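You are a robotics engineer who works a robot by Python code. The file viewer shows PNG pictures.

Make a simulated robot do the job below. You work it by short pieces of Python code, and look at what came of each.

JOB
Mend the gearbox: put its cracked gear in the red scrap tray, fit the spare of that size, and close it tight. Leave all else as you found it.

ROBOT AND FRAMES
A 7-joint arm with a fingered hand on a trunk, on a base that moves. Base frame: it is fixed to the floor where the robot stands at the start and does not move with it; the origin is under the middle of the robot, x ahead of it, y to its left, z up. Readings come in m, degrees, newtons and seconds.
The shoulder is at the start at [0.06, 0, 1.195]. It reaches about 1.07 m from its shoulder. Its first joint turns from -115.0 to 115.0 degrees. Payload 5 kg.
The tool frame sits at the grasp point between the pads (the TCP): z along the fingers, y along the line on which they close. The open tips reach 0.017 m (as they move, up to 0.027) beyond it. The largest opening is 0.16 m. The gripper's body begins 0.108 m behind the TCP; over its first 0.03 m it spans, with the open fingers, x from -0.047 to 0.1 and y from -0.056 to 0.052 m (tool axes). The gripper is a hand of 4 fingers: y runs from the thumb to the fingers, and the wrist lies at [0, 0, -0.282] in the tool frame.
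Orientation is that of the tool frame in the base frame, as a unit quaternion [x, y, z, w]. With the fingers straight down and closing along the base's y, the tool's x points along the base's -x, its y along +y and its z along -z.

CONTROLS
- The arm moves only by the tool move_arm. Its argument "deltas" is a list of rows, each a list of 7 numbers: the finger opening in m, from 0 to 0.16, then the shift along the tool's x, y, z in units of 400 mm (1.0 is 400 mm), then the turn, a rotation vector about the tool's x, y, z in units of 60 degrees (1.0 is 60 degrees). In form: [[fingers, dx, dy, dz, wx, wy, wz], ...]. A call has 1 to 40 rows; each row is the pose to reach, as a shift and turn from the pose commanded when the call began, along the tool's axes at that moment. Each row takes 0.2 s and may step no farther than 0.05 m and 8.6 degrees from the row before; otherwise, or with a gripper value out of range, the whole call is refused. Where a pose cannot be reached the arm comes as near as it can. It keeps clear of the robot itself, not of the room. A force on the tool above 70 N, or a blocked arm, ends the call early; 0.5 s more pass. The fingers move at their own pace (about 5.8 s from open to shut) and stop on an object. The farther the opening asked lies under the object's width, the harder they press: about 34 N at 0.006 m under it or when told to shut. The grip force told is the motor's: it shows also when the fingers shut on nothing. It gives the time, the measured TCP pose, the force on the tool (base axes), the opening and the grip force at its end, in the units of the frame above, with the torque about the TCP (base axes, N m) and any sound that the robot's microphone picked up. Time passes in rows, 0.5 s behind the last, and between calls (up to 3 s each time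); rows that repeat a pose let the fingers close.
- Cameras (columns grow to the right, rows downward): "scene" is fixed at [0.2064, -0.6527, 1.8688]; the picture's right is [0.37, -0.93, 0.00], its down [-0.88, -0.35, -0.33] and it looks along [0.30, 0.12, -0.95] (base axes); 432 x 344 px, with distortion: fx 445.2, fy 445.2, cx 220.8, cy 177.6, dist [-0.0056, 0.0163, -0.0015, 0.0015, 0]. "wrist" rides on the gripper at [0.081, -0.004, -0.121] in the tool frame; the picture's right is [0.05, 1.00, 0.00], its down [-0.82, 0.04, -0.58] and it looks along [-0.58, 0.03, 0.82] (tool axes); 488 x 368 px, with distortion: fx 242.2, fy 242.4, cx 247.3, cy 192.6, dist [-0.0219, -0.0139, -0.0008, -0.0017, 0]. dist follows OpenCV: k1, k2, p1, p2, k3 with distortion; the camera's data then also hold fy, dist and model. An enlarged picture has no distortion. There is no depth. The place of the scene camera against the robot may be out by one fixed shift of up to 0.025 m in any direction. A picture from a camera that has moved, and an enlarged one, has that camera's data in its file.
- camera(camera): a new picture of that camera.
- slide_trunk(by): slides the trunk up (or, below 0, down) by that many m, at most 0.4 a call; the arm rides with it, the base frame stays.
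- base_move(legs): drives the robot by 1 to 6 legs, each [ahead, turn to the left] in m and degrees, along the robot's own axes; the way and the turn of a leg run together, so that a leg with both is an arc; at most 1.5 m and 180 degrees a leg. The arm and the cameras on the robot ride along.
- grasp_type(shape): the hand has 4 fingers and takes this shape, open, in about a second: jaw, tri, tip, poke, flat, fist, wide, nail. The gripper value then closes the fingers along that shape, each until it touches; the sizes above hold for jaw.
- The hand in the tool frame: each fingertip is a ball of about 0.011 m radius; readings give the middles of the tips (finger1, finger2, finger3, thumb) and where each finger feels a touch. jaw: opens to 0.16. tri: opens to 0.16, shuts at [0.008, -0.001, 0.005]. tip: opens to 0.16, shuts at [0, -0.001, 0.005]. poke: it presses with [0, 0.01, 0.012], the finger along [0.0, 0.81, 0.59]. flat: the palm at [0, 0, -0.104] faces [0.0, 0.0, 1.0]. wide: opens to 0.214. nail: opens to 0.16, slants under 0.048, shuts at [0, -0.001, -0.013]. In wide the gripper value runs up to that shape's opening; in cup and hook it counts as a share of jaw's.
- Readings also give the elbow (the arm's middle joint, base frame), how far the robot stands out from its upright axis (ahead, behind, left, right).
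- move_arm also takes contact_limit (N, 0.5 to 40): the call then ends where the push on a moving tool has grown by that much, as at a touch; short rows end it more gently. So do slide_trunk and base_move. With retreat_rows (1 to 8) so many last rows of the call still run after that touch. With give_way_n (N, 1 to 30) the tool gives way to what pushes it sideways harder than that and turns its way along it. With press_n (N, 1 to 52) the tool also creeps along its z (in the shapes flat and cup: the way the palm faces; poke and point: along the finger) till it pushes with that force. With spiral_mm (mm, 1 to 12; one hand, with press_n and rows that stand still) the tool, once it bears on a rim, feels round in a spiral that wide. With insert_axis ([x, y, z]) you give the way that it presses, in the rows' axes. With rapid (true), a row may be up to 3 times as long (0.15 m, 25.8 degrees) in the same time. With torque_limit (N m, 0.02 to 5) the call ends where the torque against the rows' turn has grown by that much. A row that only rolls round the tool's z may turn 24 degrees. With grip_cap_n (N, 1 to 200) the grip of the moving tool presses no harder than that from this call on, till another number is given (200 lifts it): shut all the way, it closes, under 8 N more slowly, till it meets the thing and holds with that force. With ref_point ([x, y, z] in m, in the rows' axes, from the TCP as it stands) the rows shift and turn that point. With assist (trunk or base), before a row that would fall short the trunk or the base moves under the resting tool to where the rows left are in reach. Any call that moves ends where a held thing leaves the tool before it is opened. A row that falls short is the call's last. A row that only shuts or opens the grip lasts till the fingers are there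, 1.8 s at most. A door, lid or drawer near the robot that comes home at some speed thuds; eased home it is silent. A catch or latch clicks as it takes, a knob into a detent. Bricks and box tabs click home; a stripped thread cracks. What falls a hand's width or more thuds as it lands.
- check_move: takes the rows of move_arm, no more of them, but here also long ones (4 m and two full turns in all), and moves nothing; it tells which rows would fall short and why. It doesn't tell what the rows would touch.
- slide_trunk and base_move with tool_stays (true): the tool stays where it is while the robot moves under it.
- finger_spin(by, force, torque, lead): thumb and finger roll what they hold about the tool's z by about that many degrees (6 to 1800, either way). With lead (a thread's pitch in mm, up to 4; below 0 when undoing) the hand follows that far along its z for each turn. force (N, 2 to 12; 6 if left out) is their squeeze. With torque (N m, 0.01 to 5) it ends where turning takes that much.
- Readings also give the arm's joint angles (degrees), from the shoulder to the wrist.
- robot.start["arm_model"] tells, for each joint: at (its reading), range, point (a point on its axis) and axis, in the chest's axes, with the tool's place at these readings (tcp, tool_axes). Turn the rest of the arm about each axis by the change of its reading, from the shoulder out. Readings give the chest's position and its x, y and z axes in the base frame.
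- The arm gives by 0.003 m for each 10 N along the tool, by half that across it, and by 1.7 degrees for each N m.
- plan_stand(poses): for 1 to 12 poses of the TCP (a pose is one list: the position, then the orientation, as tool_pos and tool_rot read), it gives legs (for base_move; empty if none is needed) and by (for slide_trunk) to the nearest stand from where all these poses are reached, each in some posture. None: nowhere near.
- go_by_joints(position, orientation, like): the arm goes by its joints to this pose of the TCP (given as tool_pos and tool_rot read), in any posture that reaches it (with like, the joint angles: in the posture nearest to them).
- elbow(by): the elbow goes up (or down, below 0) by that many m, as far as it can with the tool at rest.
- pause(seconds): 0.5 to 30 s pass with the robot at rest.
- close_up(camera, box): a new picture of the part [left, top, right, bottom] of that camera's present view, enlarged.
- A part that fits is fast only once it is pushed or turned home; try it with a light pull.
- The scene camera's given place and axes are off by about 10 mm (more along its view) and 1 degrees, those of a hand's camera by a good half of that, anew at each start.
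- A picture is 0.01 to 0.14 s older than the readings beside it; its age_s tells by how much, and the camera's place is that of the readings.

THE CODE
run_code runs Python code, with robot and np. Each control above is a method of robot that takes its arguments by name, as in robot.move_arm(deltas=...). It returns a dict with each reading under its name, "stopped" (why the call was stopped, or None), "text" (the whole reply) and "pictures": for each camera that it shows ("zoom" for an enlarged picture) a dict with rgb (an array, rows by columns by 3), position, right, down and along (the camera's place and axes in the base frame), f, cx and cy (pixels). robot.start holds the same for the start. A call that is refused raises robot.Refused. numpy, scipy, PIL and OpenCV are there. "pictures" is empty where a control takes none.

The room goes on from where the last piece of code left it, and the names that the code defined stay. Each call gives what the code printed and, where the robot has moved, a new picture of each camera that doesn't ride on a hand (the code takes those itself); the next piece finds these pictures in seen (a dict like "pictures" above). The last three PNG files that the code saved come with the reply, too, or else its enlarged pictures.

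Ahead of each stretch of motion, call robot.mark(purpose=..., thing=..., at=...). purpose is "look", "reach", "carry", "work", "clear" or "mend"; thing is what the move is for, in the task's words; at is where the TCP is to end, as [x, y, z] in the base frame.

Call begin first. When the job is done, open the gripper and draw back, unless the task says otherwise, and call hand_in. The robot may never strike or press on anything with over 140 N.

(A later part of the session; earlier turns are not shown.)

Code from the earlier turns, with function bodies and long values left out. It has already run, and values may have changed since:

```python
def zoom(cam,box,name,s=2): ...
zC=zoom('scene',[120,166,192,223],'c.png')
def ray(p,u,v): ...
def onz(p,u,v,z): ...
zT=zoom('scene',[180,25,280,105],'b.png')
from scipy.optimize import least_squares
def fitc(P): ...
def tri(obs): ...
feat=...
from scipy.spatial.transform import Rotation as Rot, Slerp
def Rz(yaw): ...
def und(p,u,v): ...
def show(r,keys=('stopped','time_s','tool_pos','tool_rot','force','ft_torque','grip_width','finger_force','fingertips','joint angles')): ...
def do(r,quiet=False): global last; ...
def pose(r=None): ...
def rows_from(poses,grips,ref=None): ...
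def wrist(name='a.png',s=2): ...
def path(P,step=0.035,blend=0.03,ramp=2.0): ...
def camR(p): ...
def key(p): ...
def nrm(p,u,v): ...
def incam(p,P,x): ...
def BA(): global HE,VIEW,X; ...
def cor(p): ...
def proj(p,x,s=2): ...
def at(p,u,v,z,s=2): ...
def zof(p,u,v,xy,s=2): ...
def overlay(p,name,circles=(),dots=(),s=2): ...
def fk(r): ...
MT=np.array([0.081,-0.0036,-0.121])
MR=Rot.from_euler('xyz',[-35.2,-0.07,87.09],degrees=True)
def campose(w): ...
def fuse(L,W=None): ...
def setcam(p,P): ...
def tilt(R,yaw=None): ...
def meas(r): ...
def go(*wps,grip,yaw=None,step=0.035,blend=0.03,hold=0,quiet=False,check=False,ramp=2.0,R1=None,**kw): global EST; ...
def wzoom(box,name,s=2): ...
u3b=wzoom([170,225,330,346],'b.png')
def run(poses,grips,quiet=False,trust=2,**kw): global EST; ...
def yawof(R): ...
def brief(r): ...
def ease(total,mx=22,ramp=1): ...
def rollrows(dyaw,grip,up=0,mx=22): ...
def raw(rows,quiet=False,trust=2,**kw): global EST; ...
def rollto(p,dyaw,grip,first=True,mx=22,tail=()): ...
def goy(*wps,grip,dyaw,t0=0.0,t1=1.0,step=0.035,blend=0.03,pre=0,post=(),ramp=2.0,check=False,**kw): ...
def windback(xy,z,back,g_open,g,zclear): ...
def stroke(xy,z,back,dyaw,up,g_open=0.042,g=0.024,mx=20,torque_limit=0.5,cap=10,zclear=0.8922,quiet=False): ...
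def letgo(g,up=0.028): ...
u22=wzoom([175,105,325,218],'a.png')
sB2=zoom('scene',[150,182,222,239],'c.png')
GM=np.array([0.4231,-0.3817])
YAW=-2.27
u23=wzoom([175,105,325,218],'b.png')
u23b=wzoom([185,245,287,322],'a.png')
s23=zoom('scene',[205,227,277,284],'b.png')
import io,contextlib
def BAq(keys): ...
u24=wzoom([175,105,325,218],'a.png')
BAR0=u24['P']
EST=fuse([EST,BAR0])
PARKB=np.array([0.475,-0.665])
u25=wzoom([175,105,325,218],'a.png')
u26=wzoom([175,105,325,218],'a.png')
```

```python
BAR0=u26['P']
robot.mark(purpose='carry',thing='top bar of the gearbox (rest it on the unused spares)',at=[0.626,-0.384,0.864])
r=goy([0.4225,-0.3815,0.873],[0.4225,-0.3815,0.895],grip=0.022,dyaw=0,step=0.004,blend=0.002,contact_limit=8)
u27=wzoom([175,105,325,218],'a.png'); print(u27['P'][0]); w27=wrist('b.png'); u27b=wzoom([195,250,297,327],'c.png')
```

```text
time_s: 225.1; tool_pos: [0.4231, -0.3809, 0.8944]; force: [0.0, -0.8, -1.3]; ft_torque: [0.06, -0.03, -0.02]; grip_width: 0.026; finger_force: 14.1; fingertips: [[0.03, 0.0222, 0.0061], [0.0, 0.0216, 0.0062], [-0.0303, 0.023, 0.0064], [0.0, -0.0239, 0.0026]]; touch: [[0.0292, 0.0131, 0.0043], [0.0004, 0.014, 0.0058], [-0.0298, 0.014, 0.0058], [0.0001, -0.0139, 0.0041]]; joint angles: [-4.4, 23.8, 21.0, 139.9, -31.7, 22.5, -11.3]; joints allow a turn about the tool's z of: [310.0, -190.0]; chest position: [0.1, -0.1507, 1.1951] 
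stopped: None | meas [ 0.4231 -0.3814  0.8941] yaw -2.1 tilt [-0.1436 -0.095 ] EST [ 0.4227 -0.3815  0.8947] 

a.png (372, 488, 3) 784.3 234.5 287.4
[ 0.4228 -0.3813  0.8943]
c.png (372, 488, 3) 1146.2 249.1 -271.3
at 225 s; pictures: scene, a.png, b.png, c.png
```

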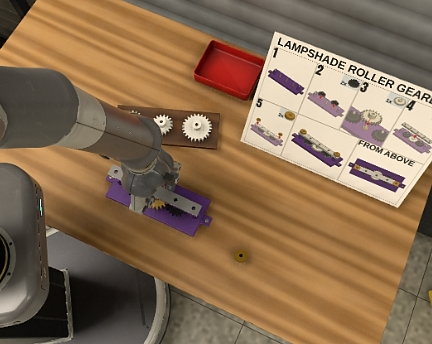

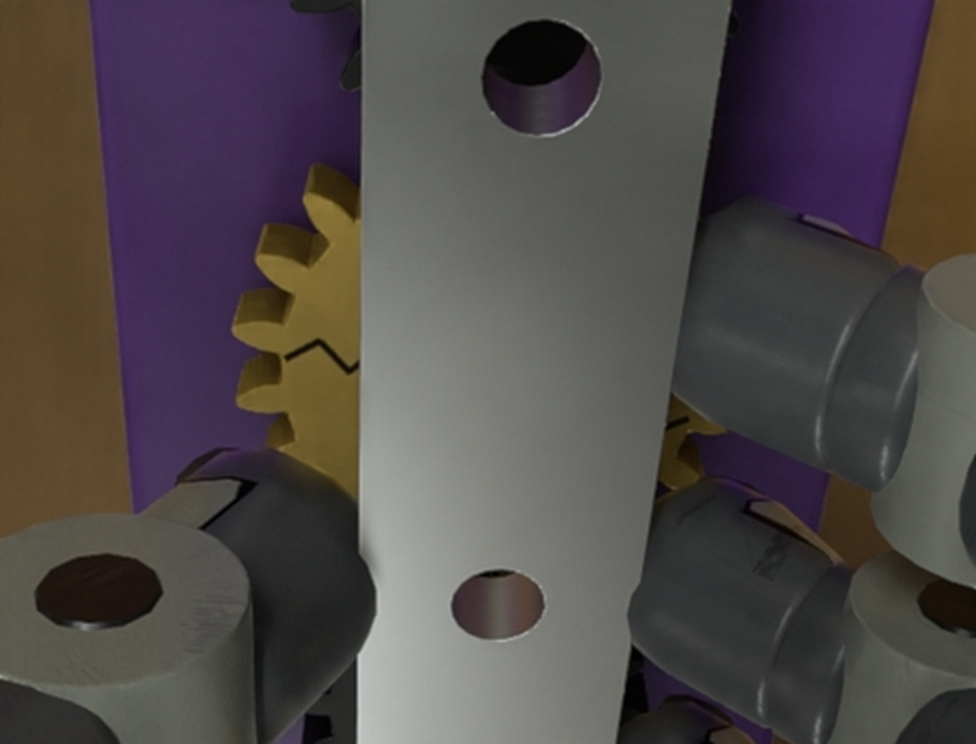

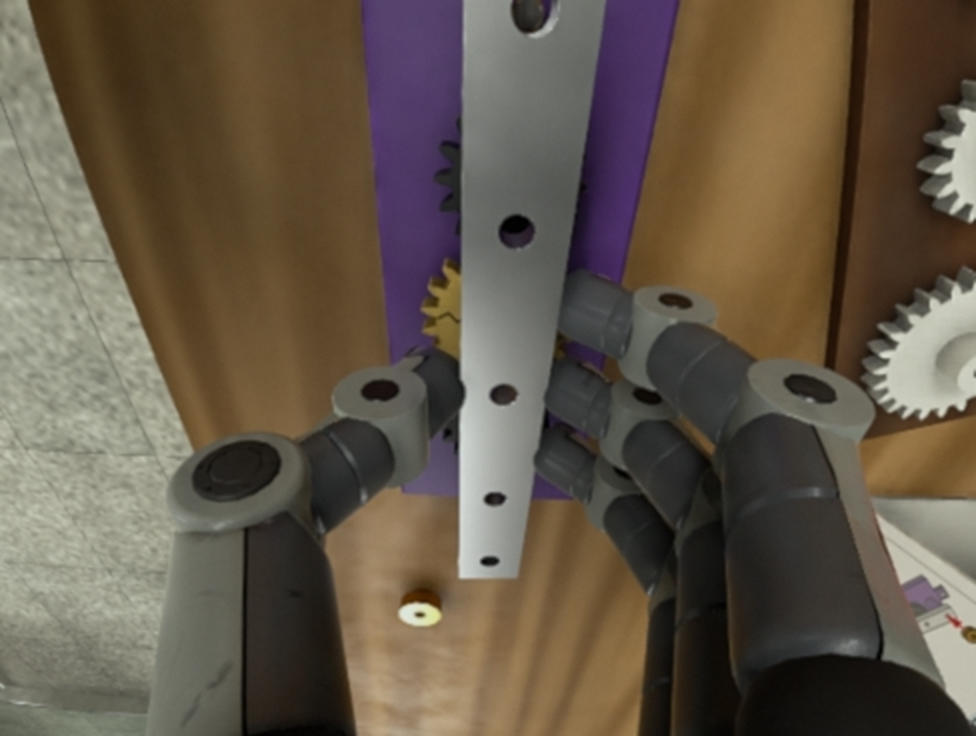

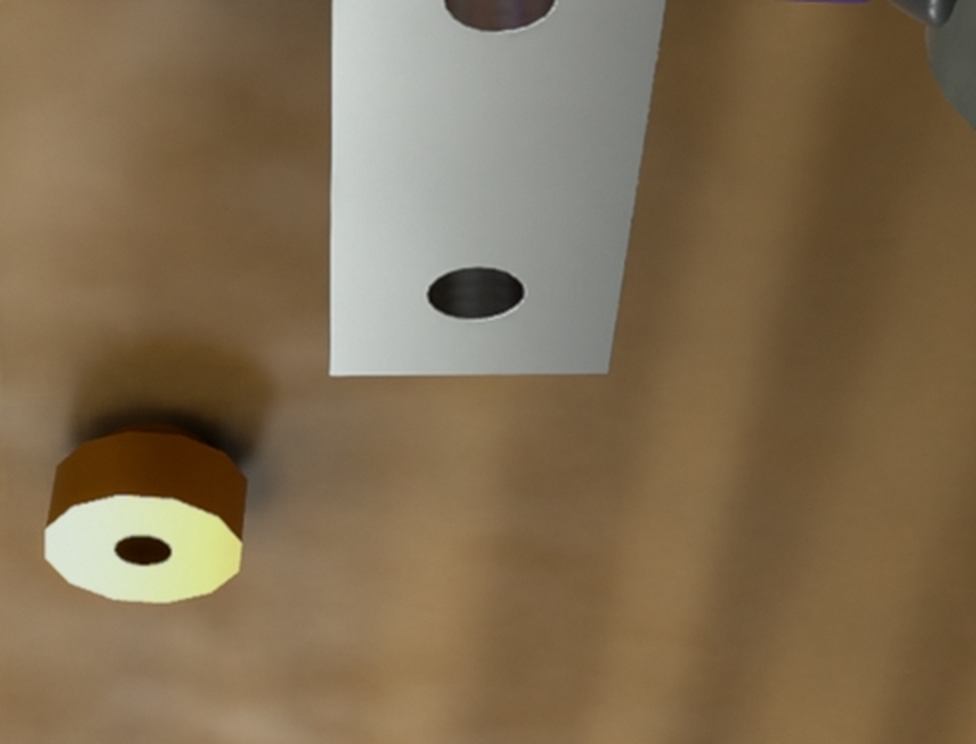

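```python
def toolcam():
    R=MR.as_matrix(); return R@Rot.from_rotvec(HE[3:]).as_matrix(),MT+R@HE[:3]
def pnp(obs,x0=None):
    """obs: (pic,u,v (2x px),point in object frame with tool-like axes) -> object pose in the tool frame"""
    Rc,tc=toolcam()
    def res(x):
        Ro=Rot.from_rotvec(x[3:]); out=[]
        for p,u,v,q in obs:
            c=Rc.T@(Ro.apply(q)+x[:3]-tc); out+=list((c[:2]/c[2]-nrm(p,u/2,v/2)[:2])*p['f']*2)
        return out
    s=least_squares(res,np.zeros(6) if x0 is None else x0,x_scale=0.001); print('in tool: pos mm',s.x[:3]*1000,'rot deg',np.degrees(s.x[3:]),'rms',np.sqrt(np.mean(s.fun**2))); return s.x
b=pnp([(u27,541.5,77,[0.0542,0,0]),(u27,498,605,[0,0,0]),(u27b,476,293,[-0.0999,0,0]),(u27b,330,376,[-0.1148,-0.014,0]),(u27b,608,373,[-0.1148,0.014,0])])
r=goy([0.4227,-0.3815,0.912],grip=0.022,dyaw=0,step=0.006)
u28=wzoom([175,105,325,218],'a.png'); u28b=wzoom([195,250,297,327],'c.png')
```

```text
in tool: pos mm [-0.5788  0.5059  1.5111] rot deg [2.6511 3.9272 0.0121] rms 0.3694387450837173
time_s: 226.5; tool_pos: [0.4225, -0.3809, 0.9114]; force: [0.1, -0.9, -0.4]; ft_torque: [0.03, 0.0, 0.02]; grip_width: 0.026; finger_force: 14.3; fingertips: [[0.03, 0.0222, 0.0061], [0.0, 0.0216, 0.0062], [-0.0303, 0.023, 0.0064], [0.0, -0.0239, 0.0026]]; touch: [[0.03, 0.0135, 0.0053], [0.0006, 0.0138, 0.0061], [-0.0304, 0.0135, 0.006], [-0.0006, -0.0136, 0.0041]]; joint angles: [0.4, 21.2, 26.4, 140.1, -31.8, 26.1, -12.8]; joints allow a turn about the tool's z of: [310.0, -190.0]; chest position: [0.1001, -0.1506, 1.1951] 
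stopped: None | meas [ 0.4229 -0.3808  0.9118] yaw -2.1 tilt [-0.2212 -0.0514] EST [ 0.4228 -0.3813  0.9119] 

a.png (372, 488, 3) 784.3 234.5 287.4
c.png (372, 488, 3) 1146.2 249.1 -271.3
at 226 s; pictures: scene, a.png, c.png
```

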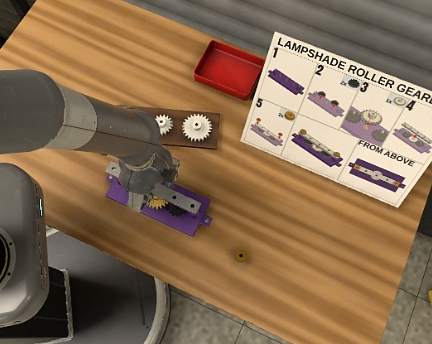

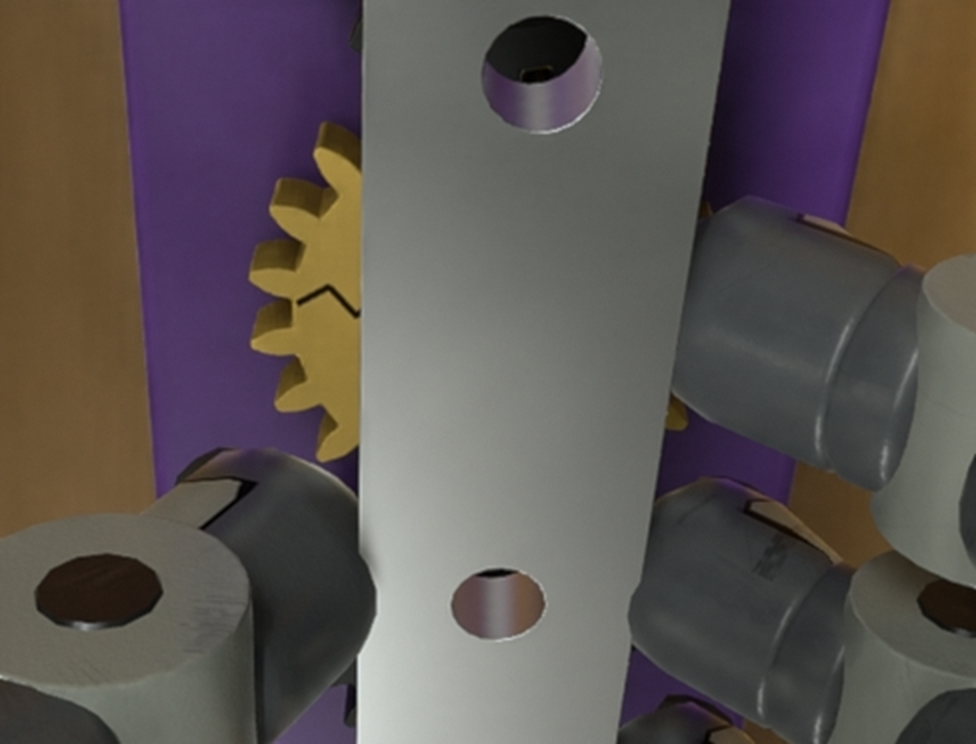

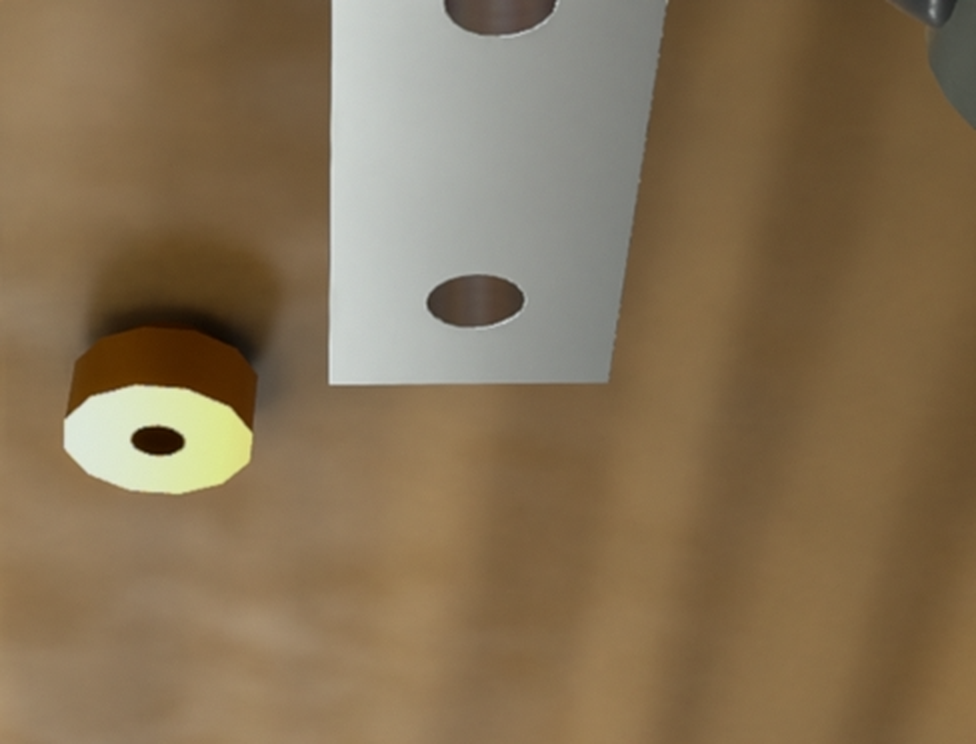

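```python
b=pnp([(u28,541.5,74,[0.0542,0,0]),(u28,498.5,604.5,[0,0,0]),(u28b,476,301,[-0.0999,0,0]),(u28b,329,384,[-0.1148,-0.014,0]),(u28b,608,382,[-0.1148,0.014,0])])
dv=(X['sp17']-X['sp24'])[:2]; dv/=np.linalg.norm(dv); YB=np.degrees(np.arctan2(dv[1],dv[0]))-90; PB=X['sp24'][:2]+dv*0.014; print(X['sp17'],X['sp24'],PB,YB)
def tool_for(b,pos,Robj):
    Rt=Robj*Rot.from_rotvec(b[3:]).inv(); return np.array(pos)-Rt.apply(b[:3]),Rt
pt,Rt=tool_for(b,[*PB,X['sp24'][2]+0.010],Rz(YB)); print(pt)
print(go([*pt[:2],0.912],pt+[0,0,0.009],grip=0.022,R1=Rt,check=True))
r=go([*pt[:2],0.912],pt+[0,0,0.009],grip=0.022,R1=Rt,step=0.022)
w29=wrist('a.png'); u29=wzoom([175,105,325,218],'d.png'); u29b=wzoom([195,250,297,327],'c.png'); s29=zoom('scene',[130,85,260,188],'b.png'); w29=wrist('a.png')
```

```text
in tool: pos mm [-0.4983  0.5144  1.4737] rot deg [2.4414 3.4602 0.0439] rms 0.3200473681569841
[ 0.6028 -0.3096  0.8542] [ 0.6295 -0.3957  0.8542] [ 0.6253 -0.3823] 17.271885340209266
[ 0.6246 -0.3819  0.8656]
every row is in reach
fingertips at the last pose, as now bent (base frame): [[0.638, -0.347, 0.868], [0.647, -0.376, 0.87], [0.656, -0.404, 0.872], [0.603, -0.389, 0.871]]
time_s: 229.5; tool_pos: [0.6252, -0.3834, 0.8756]; force: [-0.6, 0.6, -1.2]; ft_torque: [0.01, -0.02, -0.04]; grip_width: 0.0259; finger_force: 14.4; fingertips: [[0.0304, 0.0229, 0.0066], [0.0, 0.0216, 0.0062], [-0.0302, 0.0213, 0.0059], [0.0, -0.0239, 0.0026]]; touch: [[0.0293, 0.0145, 0.0062], [0.0002, 0.0136, 0.0064], [-0.0303, 0.0136, 0.0051], [-0.0003, -0.0138, 0.0048]]; joint angles: [-16.6, 40.9, 24.2, 111.3, -43.3, 35.5, -17.9]; joints allow a turn about the tool's z of: [290.0, -170.0]; chest position: [0.1, -0.1505, 1.1951] 
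stopped: None | meas [ 0.6251 -0.3828  0.8755] yaw 17.1 tilt [-2.5046 -3.5103] EST [ 0.6248 -0.3822  0.8749] 

d.png (372, 488, 3) 784.3 234.5 287.4
c.png (372, 488, 3) 1146.2 249.1 -271.3
b.png (343, 432, 3) 1479.2 301.8 307.9
at 229 s; pictures: scene, c.png, b.png, a.png
```

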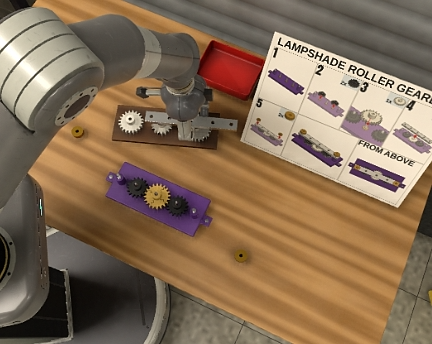

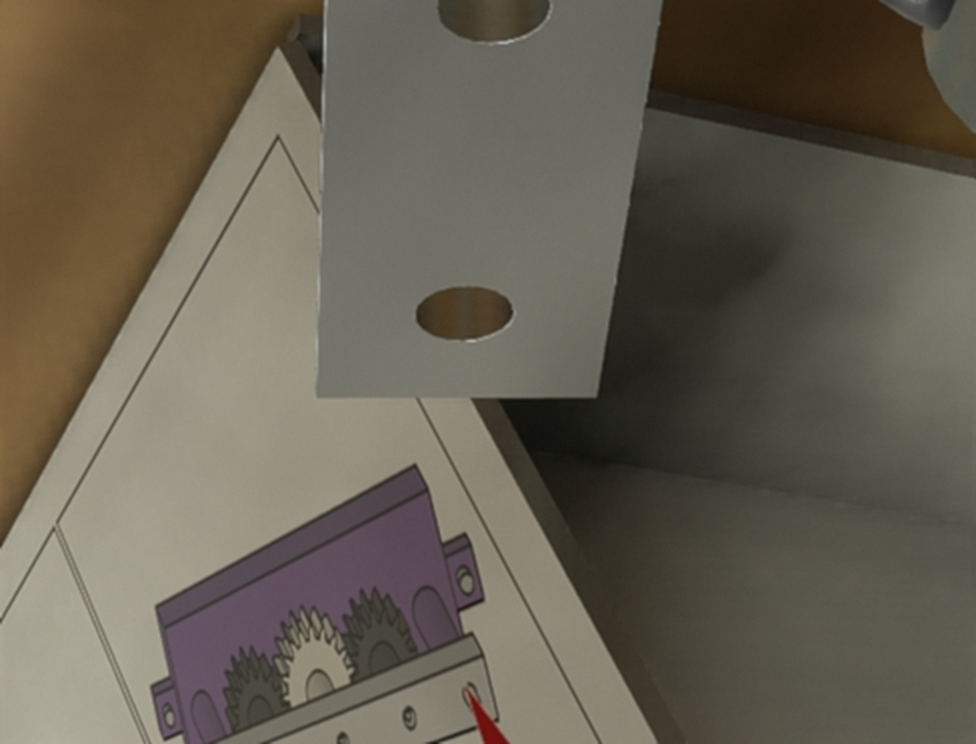

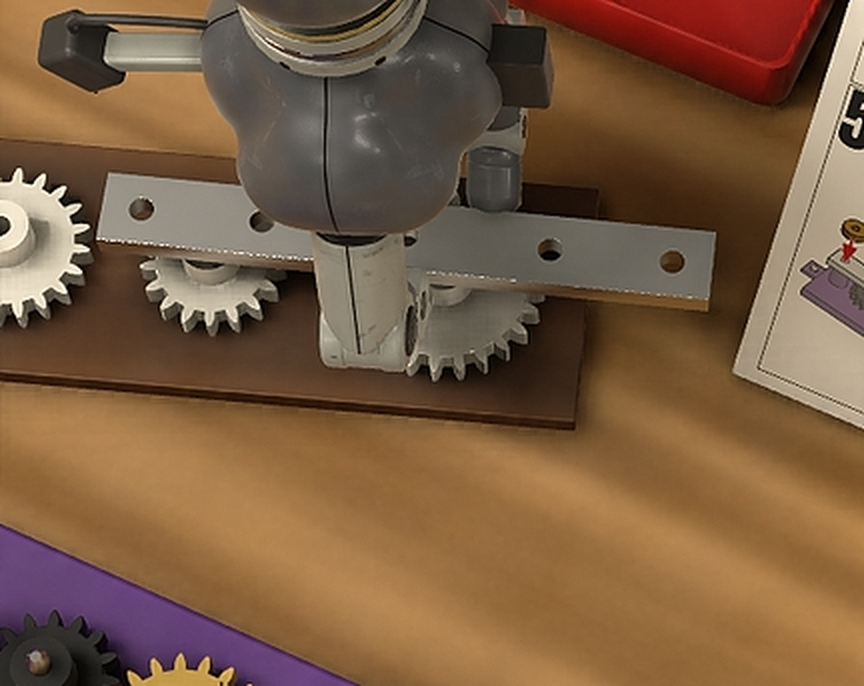

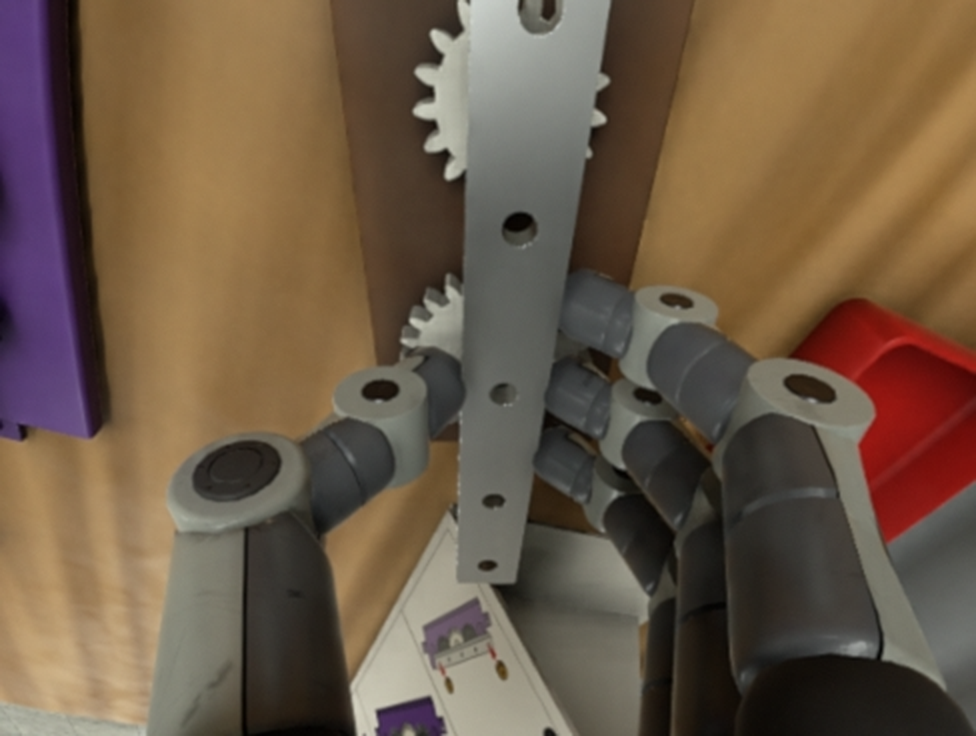

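```python
r=go(pt-[0,0,0.004],grip=0.022,R1=Rt,step=0.002,ramp=0,contact_limit=3)
sG=zoom('scene',[120,166,192,223],'a.png'); sG1=zoom('scene',[98,150,170,207],'b.png'); sG2=zoom('scene',[150,182,222,239],'c.png')
```

```text
time_s: 231.6; tool_pos: [0.6261, -0.3809, 0.8649]; force: [-0.2, 0.0, -1.8]; ft_torque: [0.01, 0.03, 0.01]; grip_width: 0.026; finger_force: 14.0; fingertips: [[0.0304, 0.0229, 0.0066], [0.0, 0.0216, 0.0062], [-0.0302, 0.0213, 0.0059], [0.0, -0.0239, 0.0026]]; touch: [[0.0305, 0.0145, 0.006], [0.0004, 0.0136, 0.0049], [-0.0309, 0.014, 0.0055], [0.0001, -0.0141, 0.0033]]; joint angles: [-17.3, 42.1, 23.3, 111.2, -43.7, 34.1, -16.7]; joints allow a turn about the tool's z of: [290.0, -170.0]; chest position: [0.1001, -0.1506, 1.1951]; stopped in row 7: the force on the tool changed by as much as was asked; the commanded pose now lies on the row's line, as far along as the tool got 
stopped: stopped in row 7: the force on the tool changed by as much as was asked; the commanded pose now lies on the row's line, as far along as the tool got | meas [ 0.6254 -0.3813  0.8645] yaw 17.1 tilt [-2.4717 -3.5213] EST [ 0.6254 -0.3813  0.8645] 

a.png (343, 432, 3) 2664.9 604.3 69.9
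b.png (343, 432, 3) 2664.9 736.0 165.7
c.png (343, 432, 3) 2668.0 425.0 -26.0
at 232 s; pictures: scene, a.png, b.png, c.png
```

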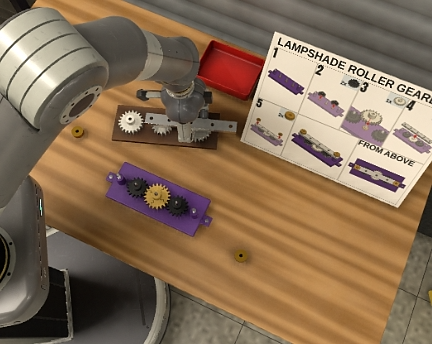

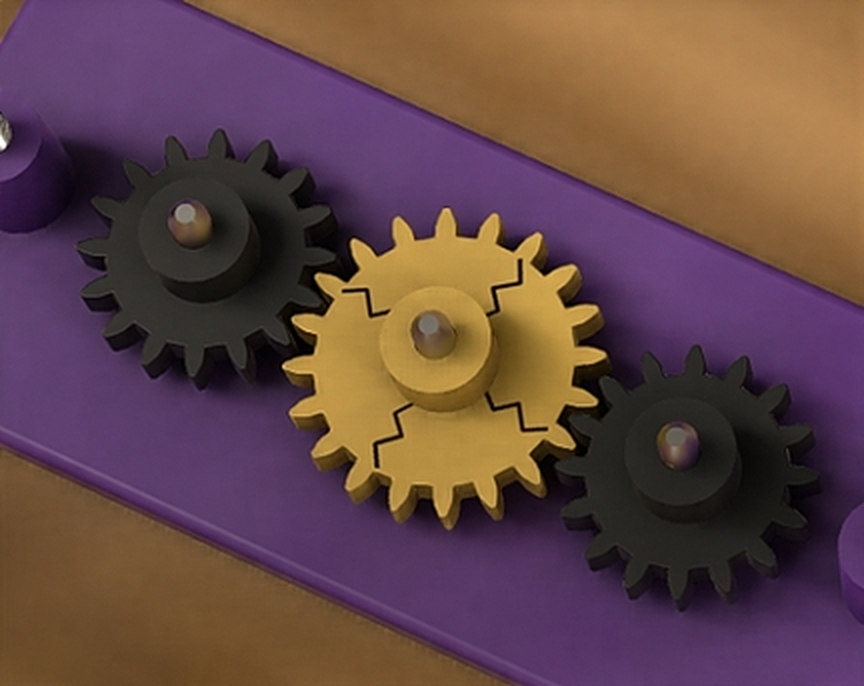

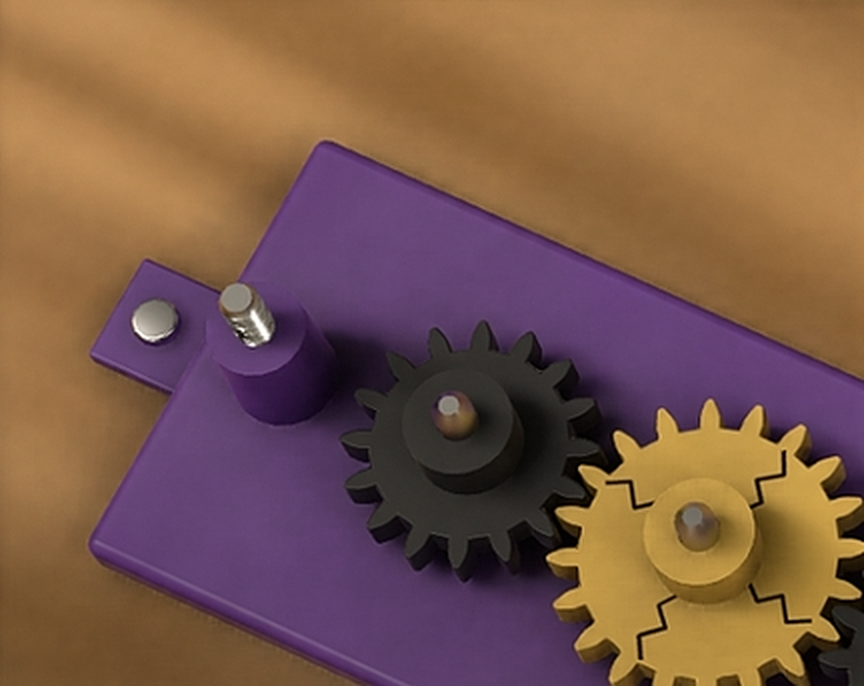

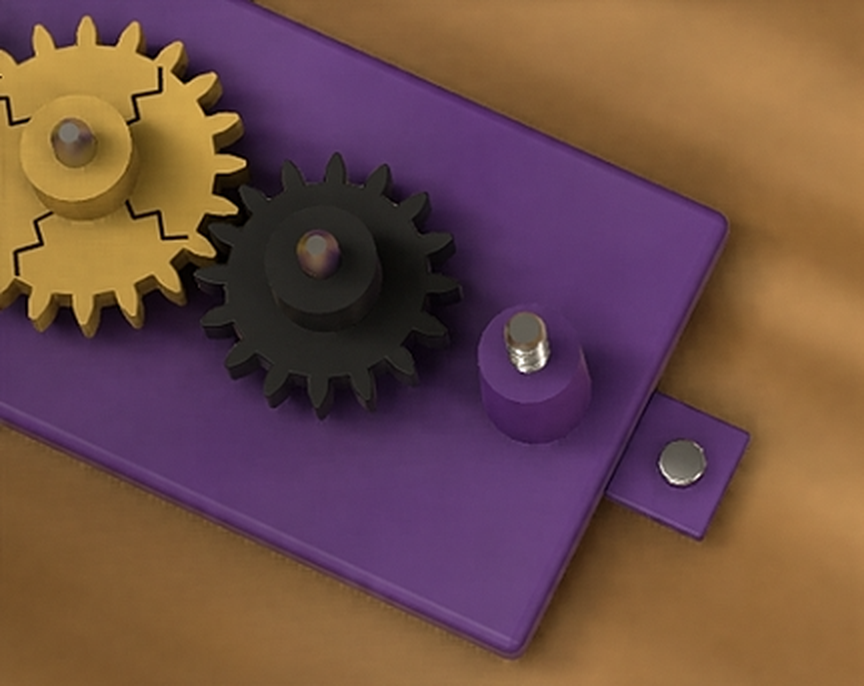

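```python
robot.mark(purpose='clear',thing='top bar of the gearbox',at=[*pt[:2],0.90])
p=EST[0]
r=goy([p[0],p[1],0.903],grip=0.044,dyaw=0,pre=1,step=0.012)
w30=wrist('a.png'); u30=wzoom([175,60,325,173],'b.png'); u30b=wzoom([195,205,297,282],'c.png')
Rc,tc=toolcam()
def intool(p,u,v,ax,val):
    uu,vv=und(p,u/2,v/2) if 'dist' in p else (u/2,v/2); d=Rc@nrm(p,uu,vv); return tc+d*(val-tc[ax])/d[ax]
print('finger dip',intool(w29,648,396,0,0.012),'f1 dip',intool(w29,676,300,0,0.042),'f1 pip',intool(w29,810,388,0,0.043),'thumb',intool(w29,380,390,0,0.015),intool(w29,238,470,0,0.017))
a=at(zT,128,478,0.8193); b_=at(zT,578,652,0.8193); zr=zof(zT,120,412,a); print(a,b_,zr,zof(zT,590,603,b_))
for n,(u,v) in {'trayNL':(120,412),'trayNR':(590,603),'trayFL':(275,125),'trayFR':(735,297)}.items(): print(n,at(zT,u,v,0.857))
```

```text
time_s: 234.2; tool_pos: [0.6264, -0.382, 0.9026]; force: [-0.2, -1.2, -0.2]; ft_torque: [0.01, -0.01, 0.01]; grip_width: 0.0445; finger_force: 0.1; fingertips: [[0.0297, 0.0326, 0.0062], [-0.0001, 0.0332, 0.0051], [-0.03, 0.0319, 0.006], [-0.0001, -0.0339, 0.0038]]; joint angles: [-13.6, 40.6, 28.0, 107.1, -40.6, 46.1, -27.2]; joints allow a turn about the tool's z of: [300.0, -160.0]; chest position: [0.1001, -0.1507, 1.1951] 
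stopped: None | meas [ 0.6265 -0.3823  0.9026] yaw 17.4 tilt [0.0751 0.2449] EST [ 0.6258 -0.3817  0.9029] 

b.png (372, 488, 3) 779.4 234.3 433.2
c.png (372, 488, 3) 1152.3 249.6 -57.2
finger dip [ 0.012   0.0411 -0.0133] f1 dip [ 0.042   0.0413 -0.0131] f1 pip [ 0.043   0.055  -0.0517] thumb [ 0.015  -0.0339 -0.0199] [ 0.017 -0.057 -0.053]
[ 0.7617 -0.3298  0.8193] [ 0.7589 -0.4832  0.8193] 0.8571893598533489 0.8499295896488852
trayNL [ 0.7616 -0.3294  0.857 ]
trayNR [ 0.7555 -0.4861  0.857 ]
trayFL [ 0.8757 -0.3325  0.857 ]
trayFR [ 0.8725 -0.4883  0.857 ]
at 234 s; pictures: scene, a.png, b.png, c.png
```

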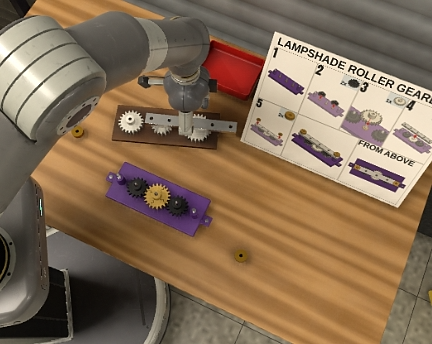

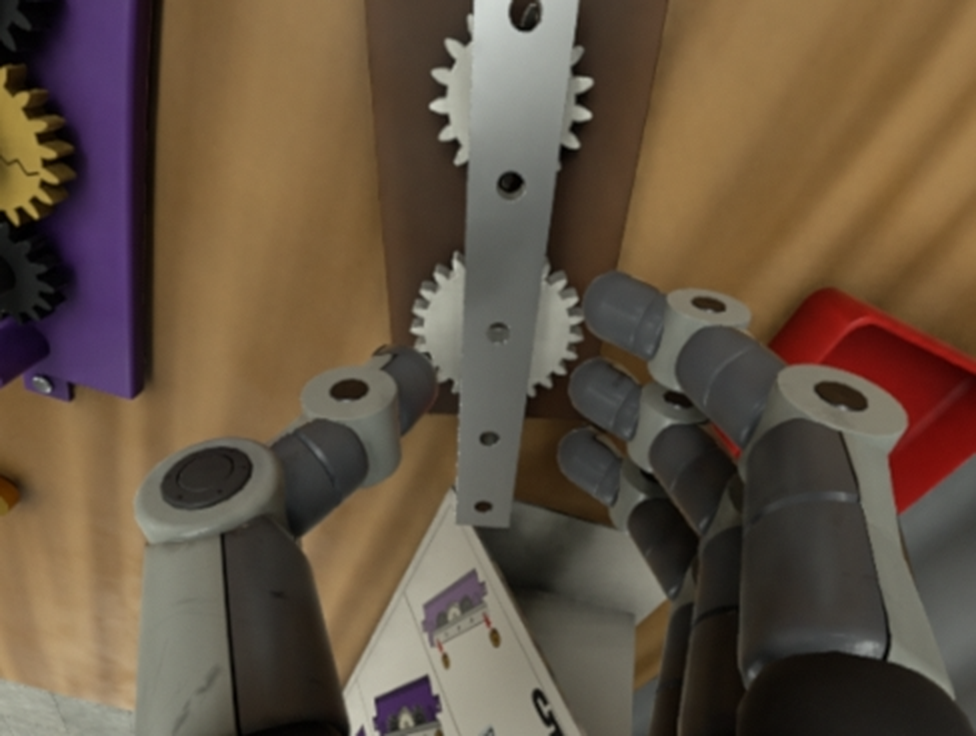

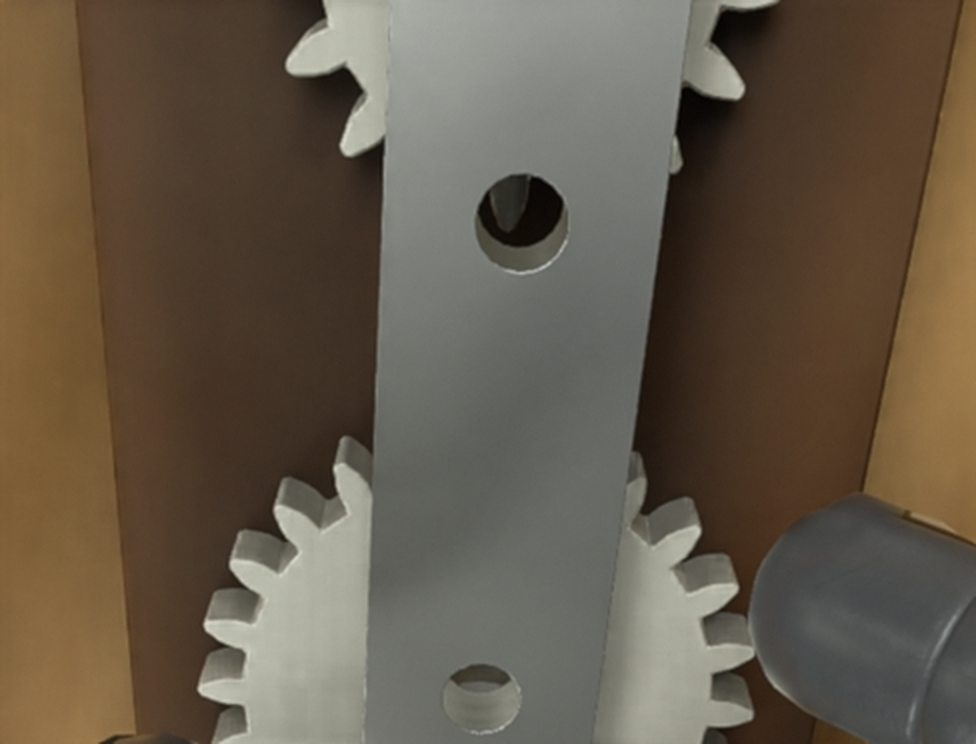

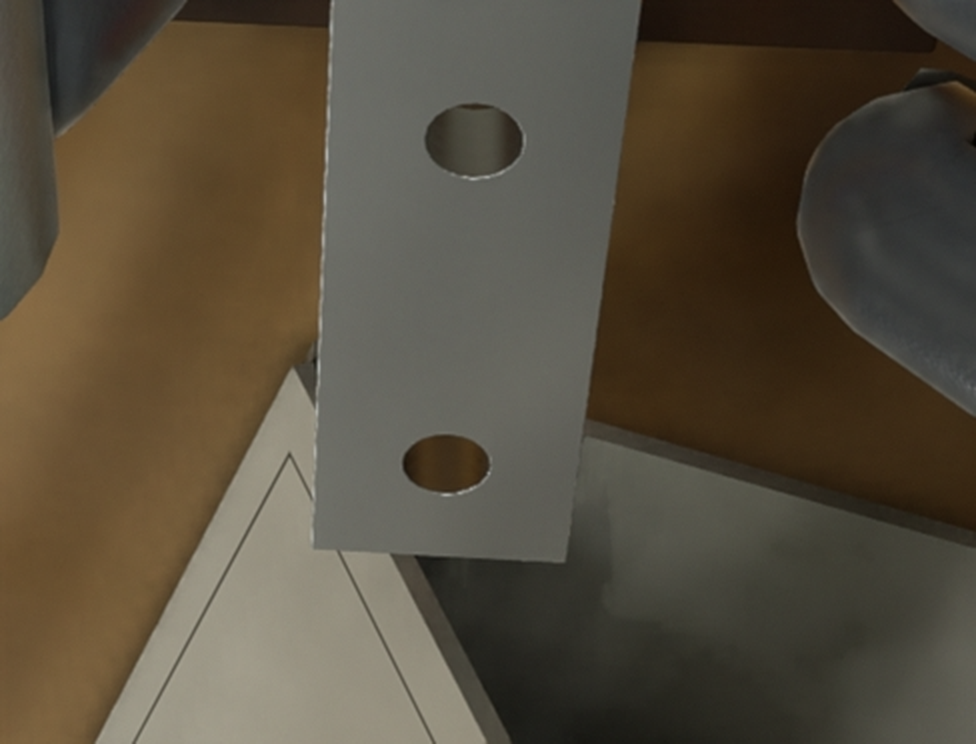

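```python
b=pnp([(u30,522,223,[0.0542,0,0]),(u30,482.5,699,[0,0,0]),(u30b,475.5,141,[-0.0542,0,0]),(u30b,447,464.5,[-0.0999,0,0]),(u30b,313,548,[-0.1148,-0.014,0]),(u30b,566,562,[-0.1148,0.014,0])],np.array([0,0,0.04,0,0,0]))
P=u30['P']; BARP=(P[0]+P[1].apply(b[:3]),P[1]*Rot.from_rotvec(b[3:])); print(BARP[0],yawof(BARP[1]),tilt(BARP[1],yawof(BARP[1])))
print('hub top',zof(sG,436,340,GM))
robot.mark(purpose='reach',thing='cracked gear',at=[*GM,0.864])
do(robot.grasp_type(shape='tip'),True)
r=goy([*GM,0.915],[*GM,0.893],grip=0.040,dyaw=YAW-yawof(EST[1]),step=0.014,blend=0.015)
u31=wzoom([175,95,325,208],'a.png'); print(u31['P'][0],proj(u31,X['axM']))
```

```text
in tool: pos mm [ 0.9751 -1.0711 39.0377] rot deg [-0.4739 -0.0283  1.2238] rms 0.520496876386412
[ 0.625  -0.3813  0.8638] 16.190462567268167 [ 0.1552 -0.2597  0.0002]
hub top 0.8584304946206234
time_s: 239.2; tool_pos: [0.4231, -0.382, 0.8914]; force: [-0.7, 0.8, -0.1]; ft_torque: [0.0, 0.01, -0.01]; grip_width: 0.0407; finger_force: 0.0; fingertips: [[0.0302, 0.122, -0.013], [-0.0003, 0.0303, 0.0057], [-0.0299, 0.1214, -0.0132], [0.0002, -0.0331, 0.0042]]; joint angles: [-3.5, 24.3, 21.9, 139.7, -33.1, 22.7, -10.5]; joints allow a turn about the tool's z of: [310.0, -190.0]; chest position: [0.1002, -0.1506, 1.1951] 
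stopped: None | meas [ 0.4233 -0.3822  0.8918] yaw -1.9 tilt [-0.0201  0.1083] EST [ 0.4232 -0.3819  0.8926] 

a.png (372, 488, 3) 783.3 234.5 320.0
[ 0.4236 -0.3821  0.8919] [488.0382 551.5361]
at 239 s; pictures: scene, a.png
```

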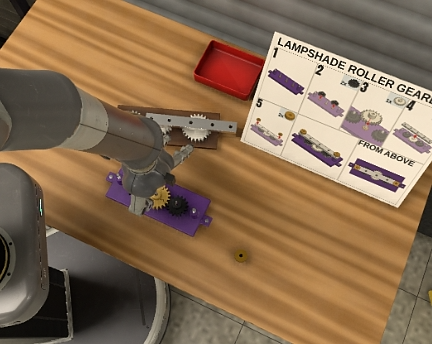

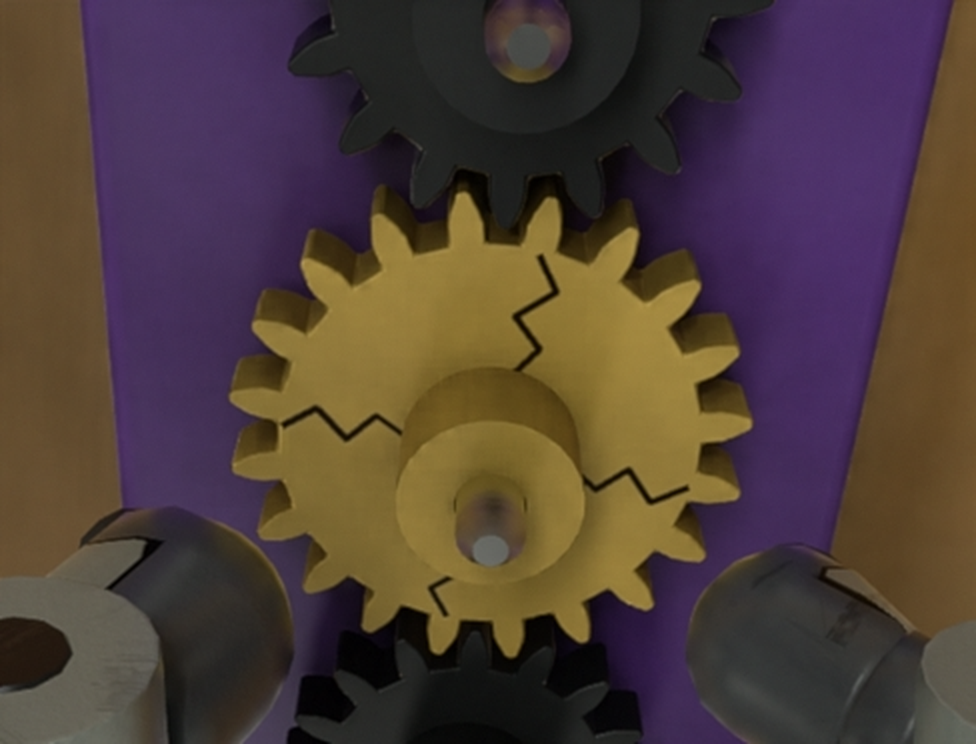

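```python
ytips=[(462,191),(551,197),(633,226),(698,281),(738,349),(752,423),(739,497),(704,558),(652,608),(586,641),(512,657),(436,654),(365,631),(305,591),(260,536),(234,469),(230,395),(253,322),(303,259),(375,213)]
def gearfit(p,tips,z,n=20,xy=None):
    P=np.array([at(p,u,v,z) for u,v in tips]); c=fitc(P); cc=c[:2] if xy is None else xy
    a=np.arctan2(P[:,1]-cc[1],P[:,0]-cc[0]); return c,np.degrees(np.angle(np.exp(1j*n*a).mean()))/n
feat['axM'].append((u31,489.5/2,550/2)); BAq(['axM'])
for z in (0.8435,0.8445,0.8455): print(z,gearfit(u31,ytips,z))
print('hub top',zof(u31,490,503,X['axM']), fitc([at(u31,u,v,0.8585) for u,v in [(396,500),(584,503),(492,421),(488,582)]]))
r=goy([*GM,0.868],grip=0.036,dyaw=YAW-yawof(EST[1]),step=0.01)
r=goy([*GM,0.861],grip=0.036,dyaw=0,step=0.0015,ramp=0,contact_limit=2.5)
```

```text
cost 43.79610885883702 109 HE [-0.0024 -0.0071 -0.0098] [-0.0959 -0.1509  0.0039] [0.0004 0.0004 0.0009] radii [-0.0002 -0.0003]
axM [ 0.4231 -0.3818  0.8695] [0.0003 0.0004 0.0007]
0.8435 (array([ 0.4233, -0.3829,  0.0326]), np.float64(6.779318063492772))
0.8445 (array([ 0.4233, -0.3823,  0.0324]), np.float64(6.779318063492482))
0.8455 (array([ 0.4233, -0.3818,  0.0322]), np.float64(6.779318063492295))
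hub top 0.8592686701970691 [ 0.4233 -0.3824  0.0109]
time_s: 240.6; tool_pos: [0.4223, -0.3832, 0.8678]; force: [0.5, 0.0, -0.7]; ft_torque: [-0.03, 0.0, -0.01]; grip_width: 0.0342; finger_force: 0.1; fingertips: [[0.0294, 0.1254, -0.0151], [0.0, 0.0281, 0.0064], [-0.0298, 0.1249, -0.0153], [0.0005, -0.0296, 0.0045]]; joint angles: [-7.8, 28.1, 17.1, 139.4, -35.5, 18.3, -5.6]; joints allow a turn about the tool's z of: [290.0, -190.0]; chest position: [0.1, -0.1507, 1.1951] 
stopped: None | meas [ 0.4221 -0.3829  0.8677] yaw -2.3 tilt [-0.0433  0.2024] EST [ 0.4228 -0.3821  0.8679] 

time_s: 242.2; tool_pos: [0.4219, -0.3818, 0.864]; force: [0.2, -0.4, 1.5]; ft_torque: [0.04, 0.03, 0.0]; grip_width: 0.0354; finger_force: 0.0; fingertips: [[0.0294, 0.1254, -0.0151], [0.0, 0.0281, 0.0064], [-0.0298, 0.1249, -0.0153], [0.0005, -0.0296, 0.0045]]; touch: [-, [-0.0002, 0.0275, 0.0178], -, -]; joint angles: [-8.6, 28.7, 16.3, 139.4, -35.8, 17.5, -4.8]; joints allow a turn about the tool's z of: [290.0, -190.0]; chest position: [0.1, -0.1506, 1.1951]; stopped in row 5: the force on the tool changed by as much as was asked; the commanded pose now lies on the row's line, as far along as the tool got 
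stopped: stopped in row 5: the force on the tool changed by as much as was asked; the commanded pose now lies on the row's line, as far along as the tool got | meas [ 0.4218 -0.3818  0.8637] yaw -2.3 tilt [-0.036   0.1222] EST [ 0.4218 -0.3818  0.8637]
at 242 s; pictures: scene
```

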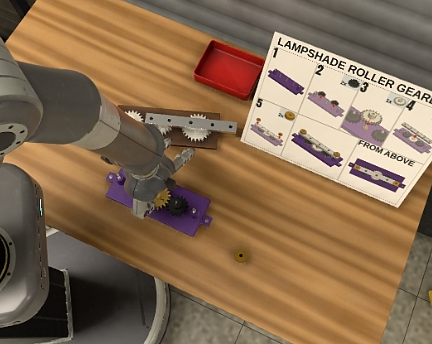

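```python
r=goy([0.4228,-0.3818,0.8638],grip=0.017,dyaw=0,post=(0.017,0.017,0.017),grip_cap_n=7)
u32=wzoom([175,115,325,228],'a.png'); print(u32['P'][0])
```

```text
time_s: 243.6; tool_pos: [0.4235, -0.3811, 0.8646]; force: [-2.8, 1.3, -0.6]; mean force: [-2.13, -0.07, 0.7]; ft_torque: [0.0, 0.03, 0.0]; grip_width: 0.0264; finger_force: 7.0; fingertips: [[0.0301, 0.1147, -0.0063], [0.0, 0.02, 0.0051], [-0.0301, 0.1157, -0.0063], [0.0001, -0.0274, 0.0042]]; touch: [-, [-0.0005, 0.0142, 0.0082], -, [0.0024, -0.0309, 0.0192]]; joint angles: [-8.6, 28.7, 16.3, 139.3, -35.8, 17.7, -4.8]; joints allow a turn about the tool's z of: [290.0, -190.0]; chest position: [0.0998, -0.1506, 1.1951] 
stopped: None | meas [ 0.4226 -0.3817  0.8642] yaw -2.4 tilt [-0.0523  0.242 ] EST [ 0.4227 -0.3818  0.8639] 

a.png (372, 488, 3) 784.3 234.5 254.7
[ 0.4226 -0.3817  0.8641]
at 244 s; pictures: scene, a.png
```

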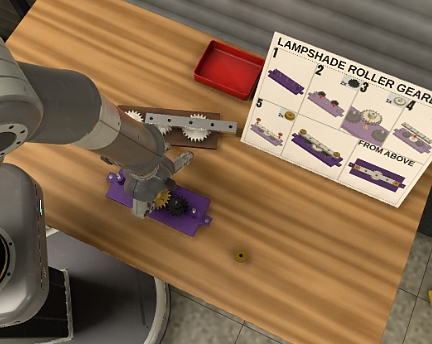

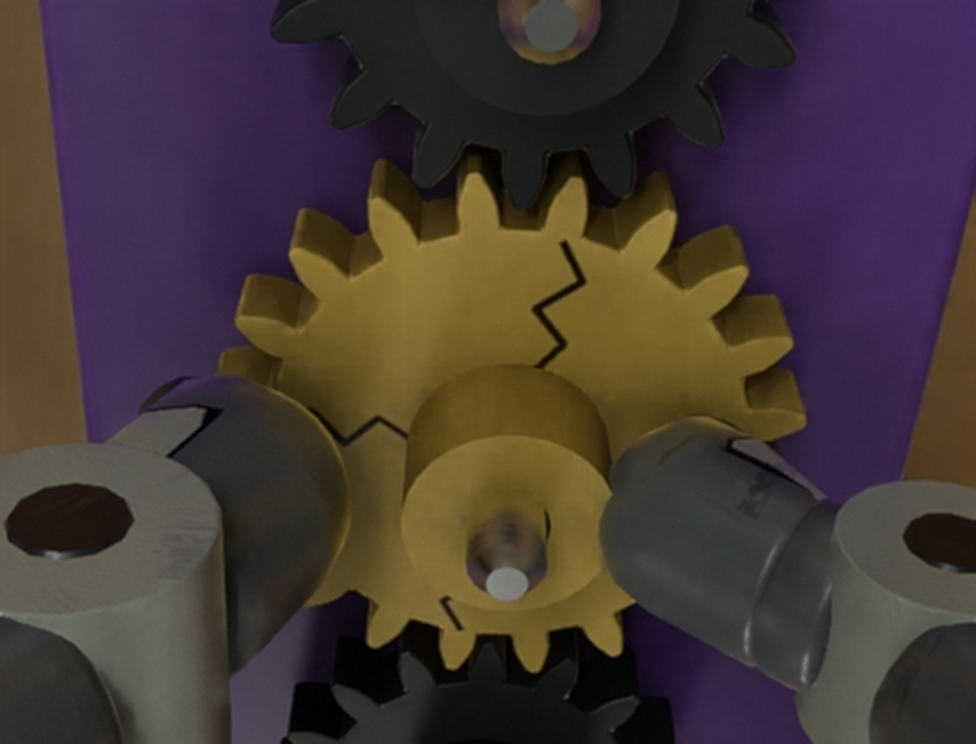

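```python
robot.mark(purpose='mend',thing='cracked gear (free the thumb nail and pinch the hub)',at=[*GM,0.864])
r=raw([[0.017,0,0.0006/0.4,-0.0012/0.4,0,0,0]]*4,grip_cap_n=7)
u32=wzoom([175,115,325,228],'a.png'); print(u32['P'][0])
```

```text
time_s: 244.8; tool_pos: [0.4225, -0.3812, 0.8657]; force: [-3.9, 0.2, -1.0]; mean force: [-4.39, 0.31, -1.42]; ft_torque: [0.02, 0.07, 0.03]; grip_width: 0.0266; finger_force: 7.0; fingertips: [[0.03, 0.0929, 0.0052], [0.0, 0.02, 0.0051], [-0.0307, 0.0968, 0.0045], [-0.0007, -0.028, 0.0046]]; touch: [-, [-0.0001, 0.013, 0.0069], -, [0.0008, -0.0316, 0.0189]]; joint angles: [-8.5, 28.6, 16.6, 139.2, -35.7, 18.1, -5.0]; joints allow a turn about the tool's z of: [290.0, -190.0]; chest position: [0.0997, -0.1506, 1.1951] 
stopped: None | meas [ 0.4224 -0.3814  0.8652] yaw -2.4 tilt [0.0507 0.3617] EST [ 0.423  -0.3817  0.8652] 

a.png (372, 488, 3) 784.3 234.5 254.7
[ 0.422  -0.3813  0.8652]
at 245 s; pictures: scene, a.png
```

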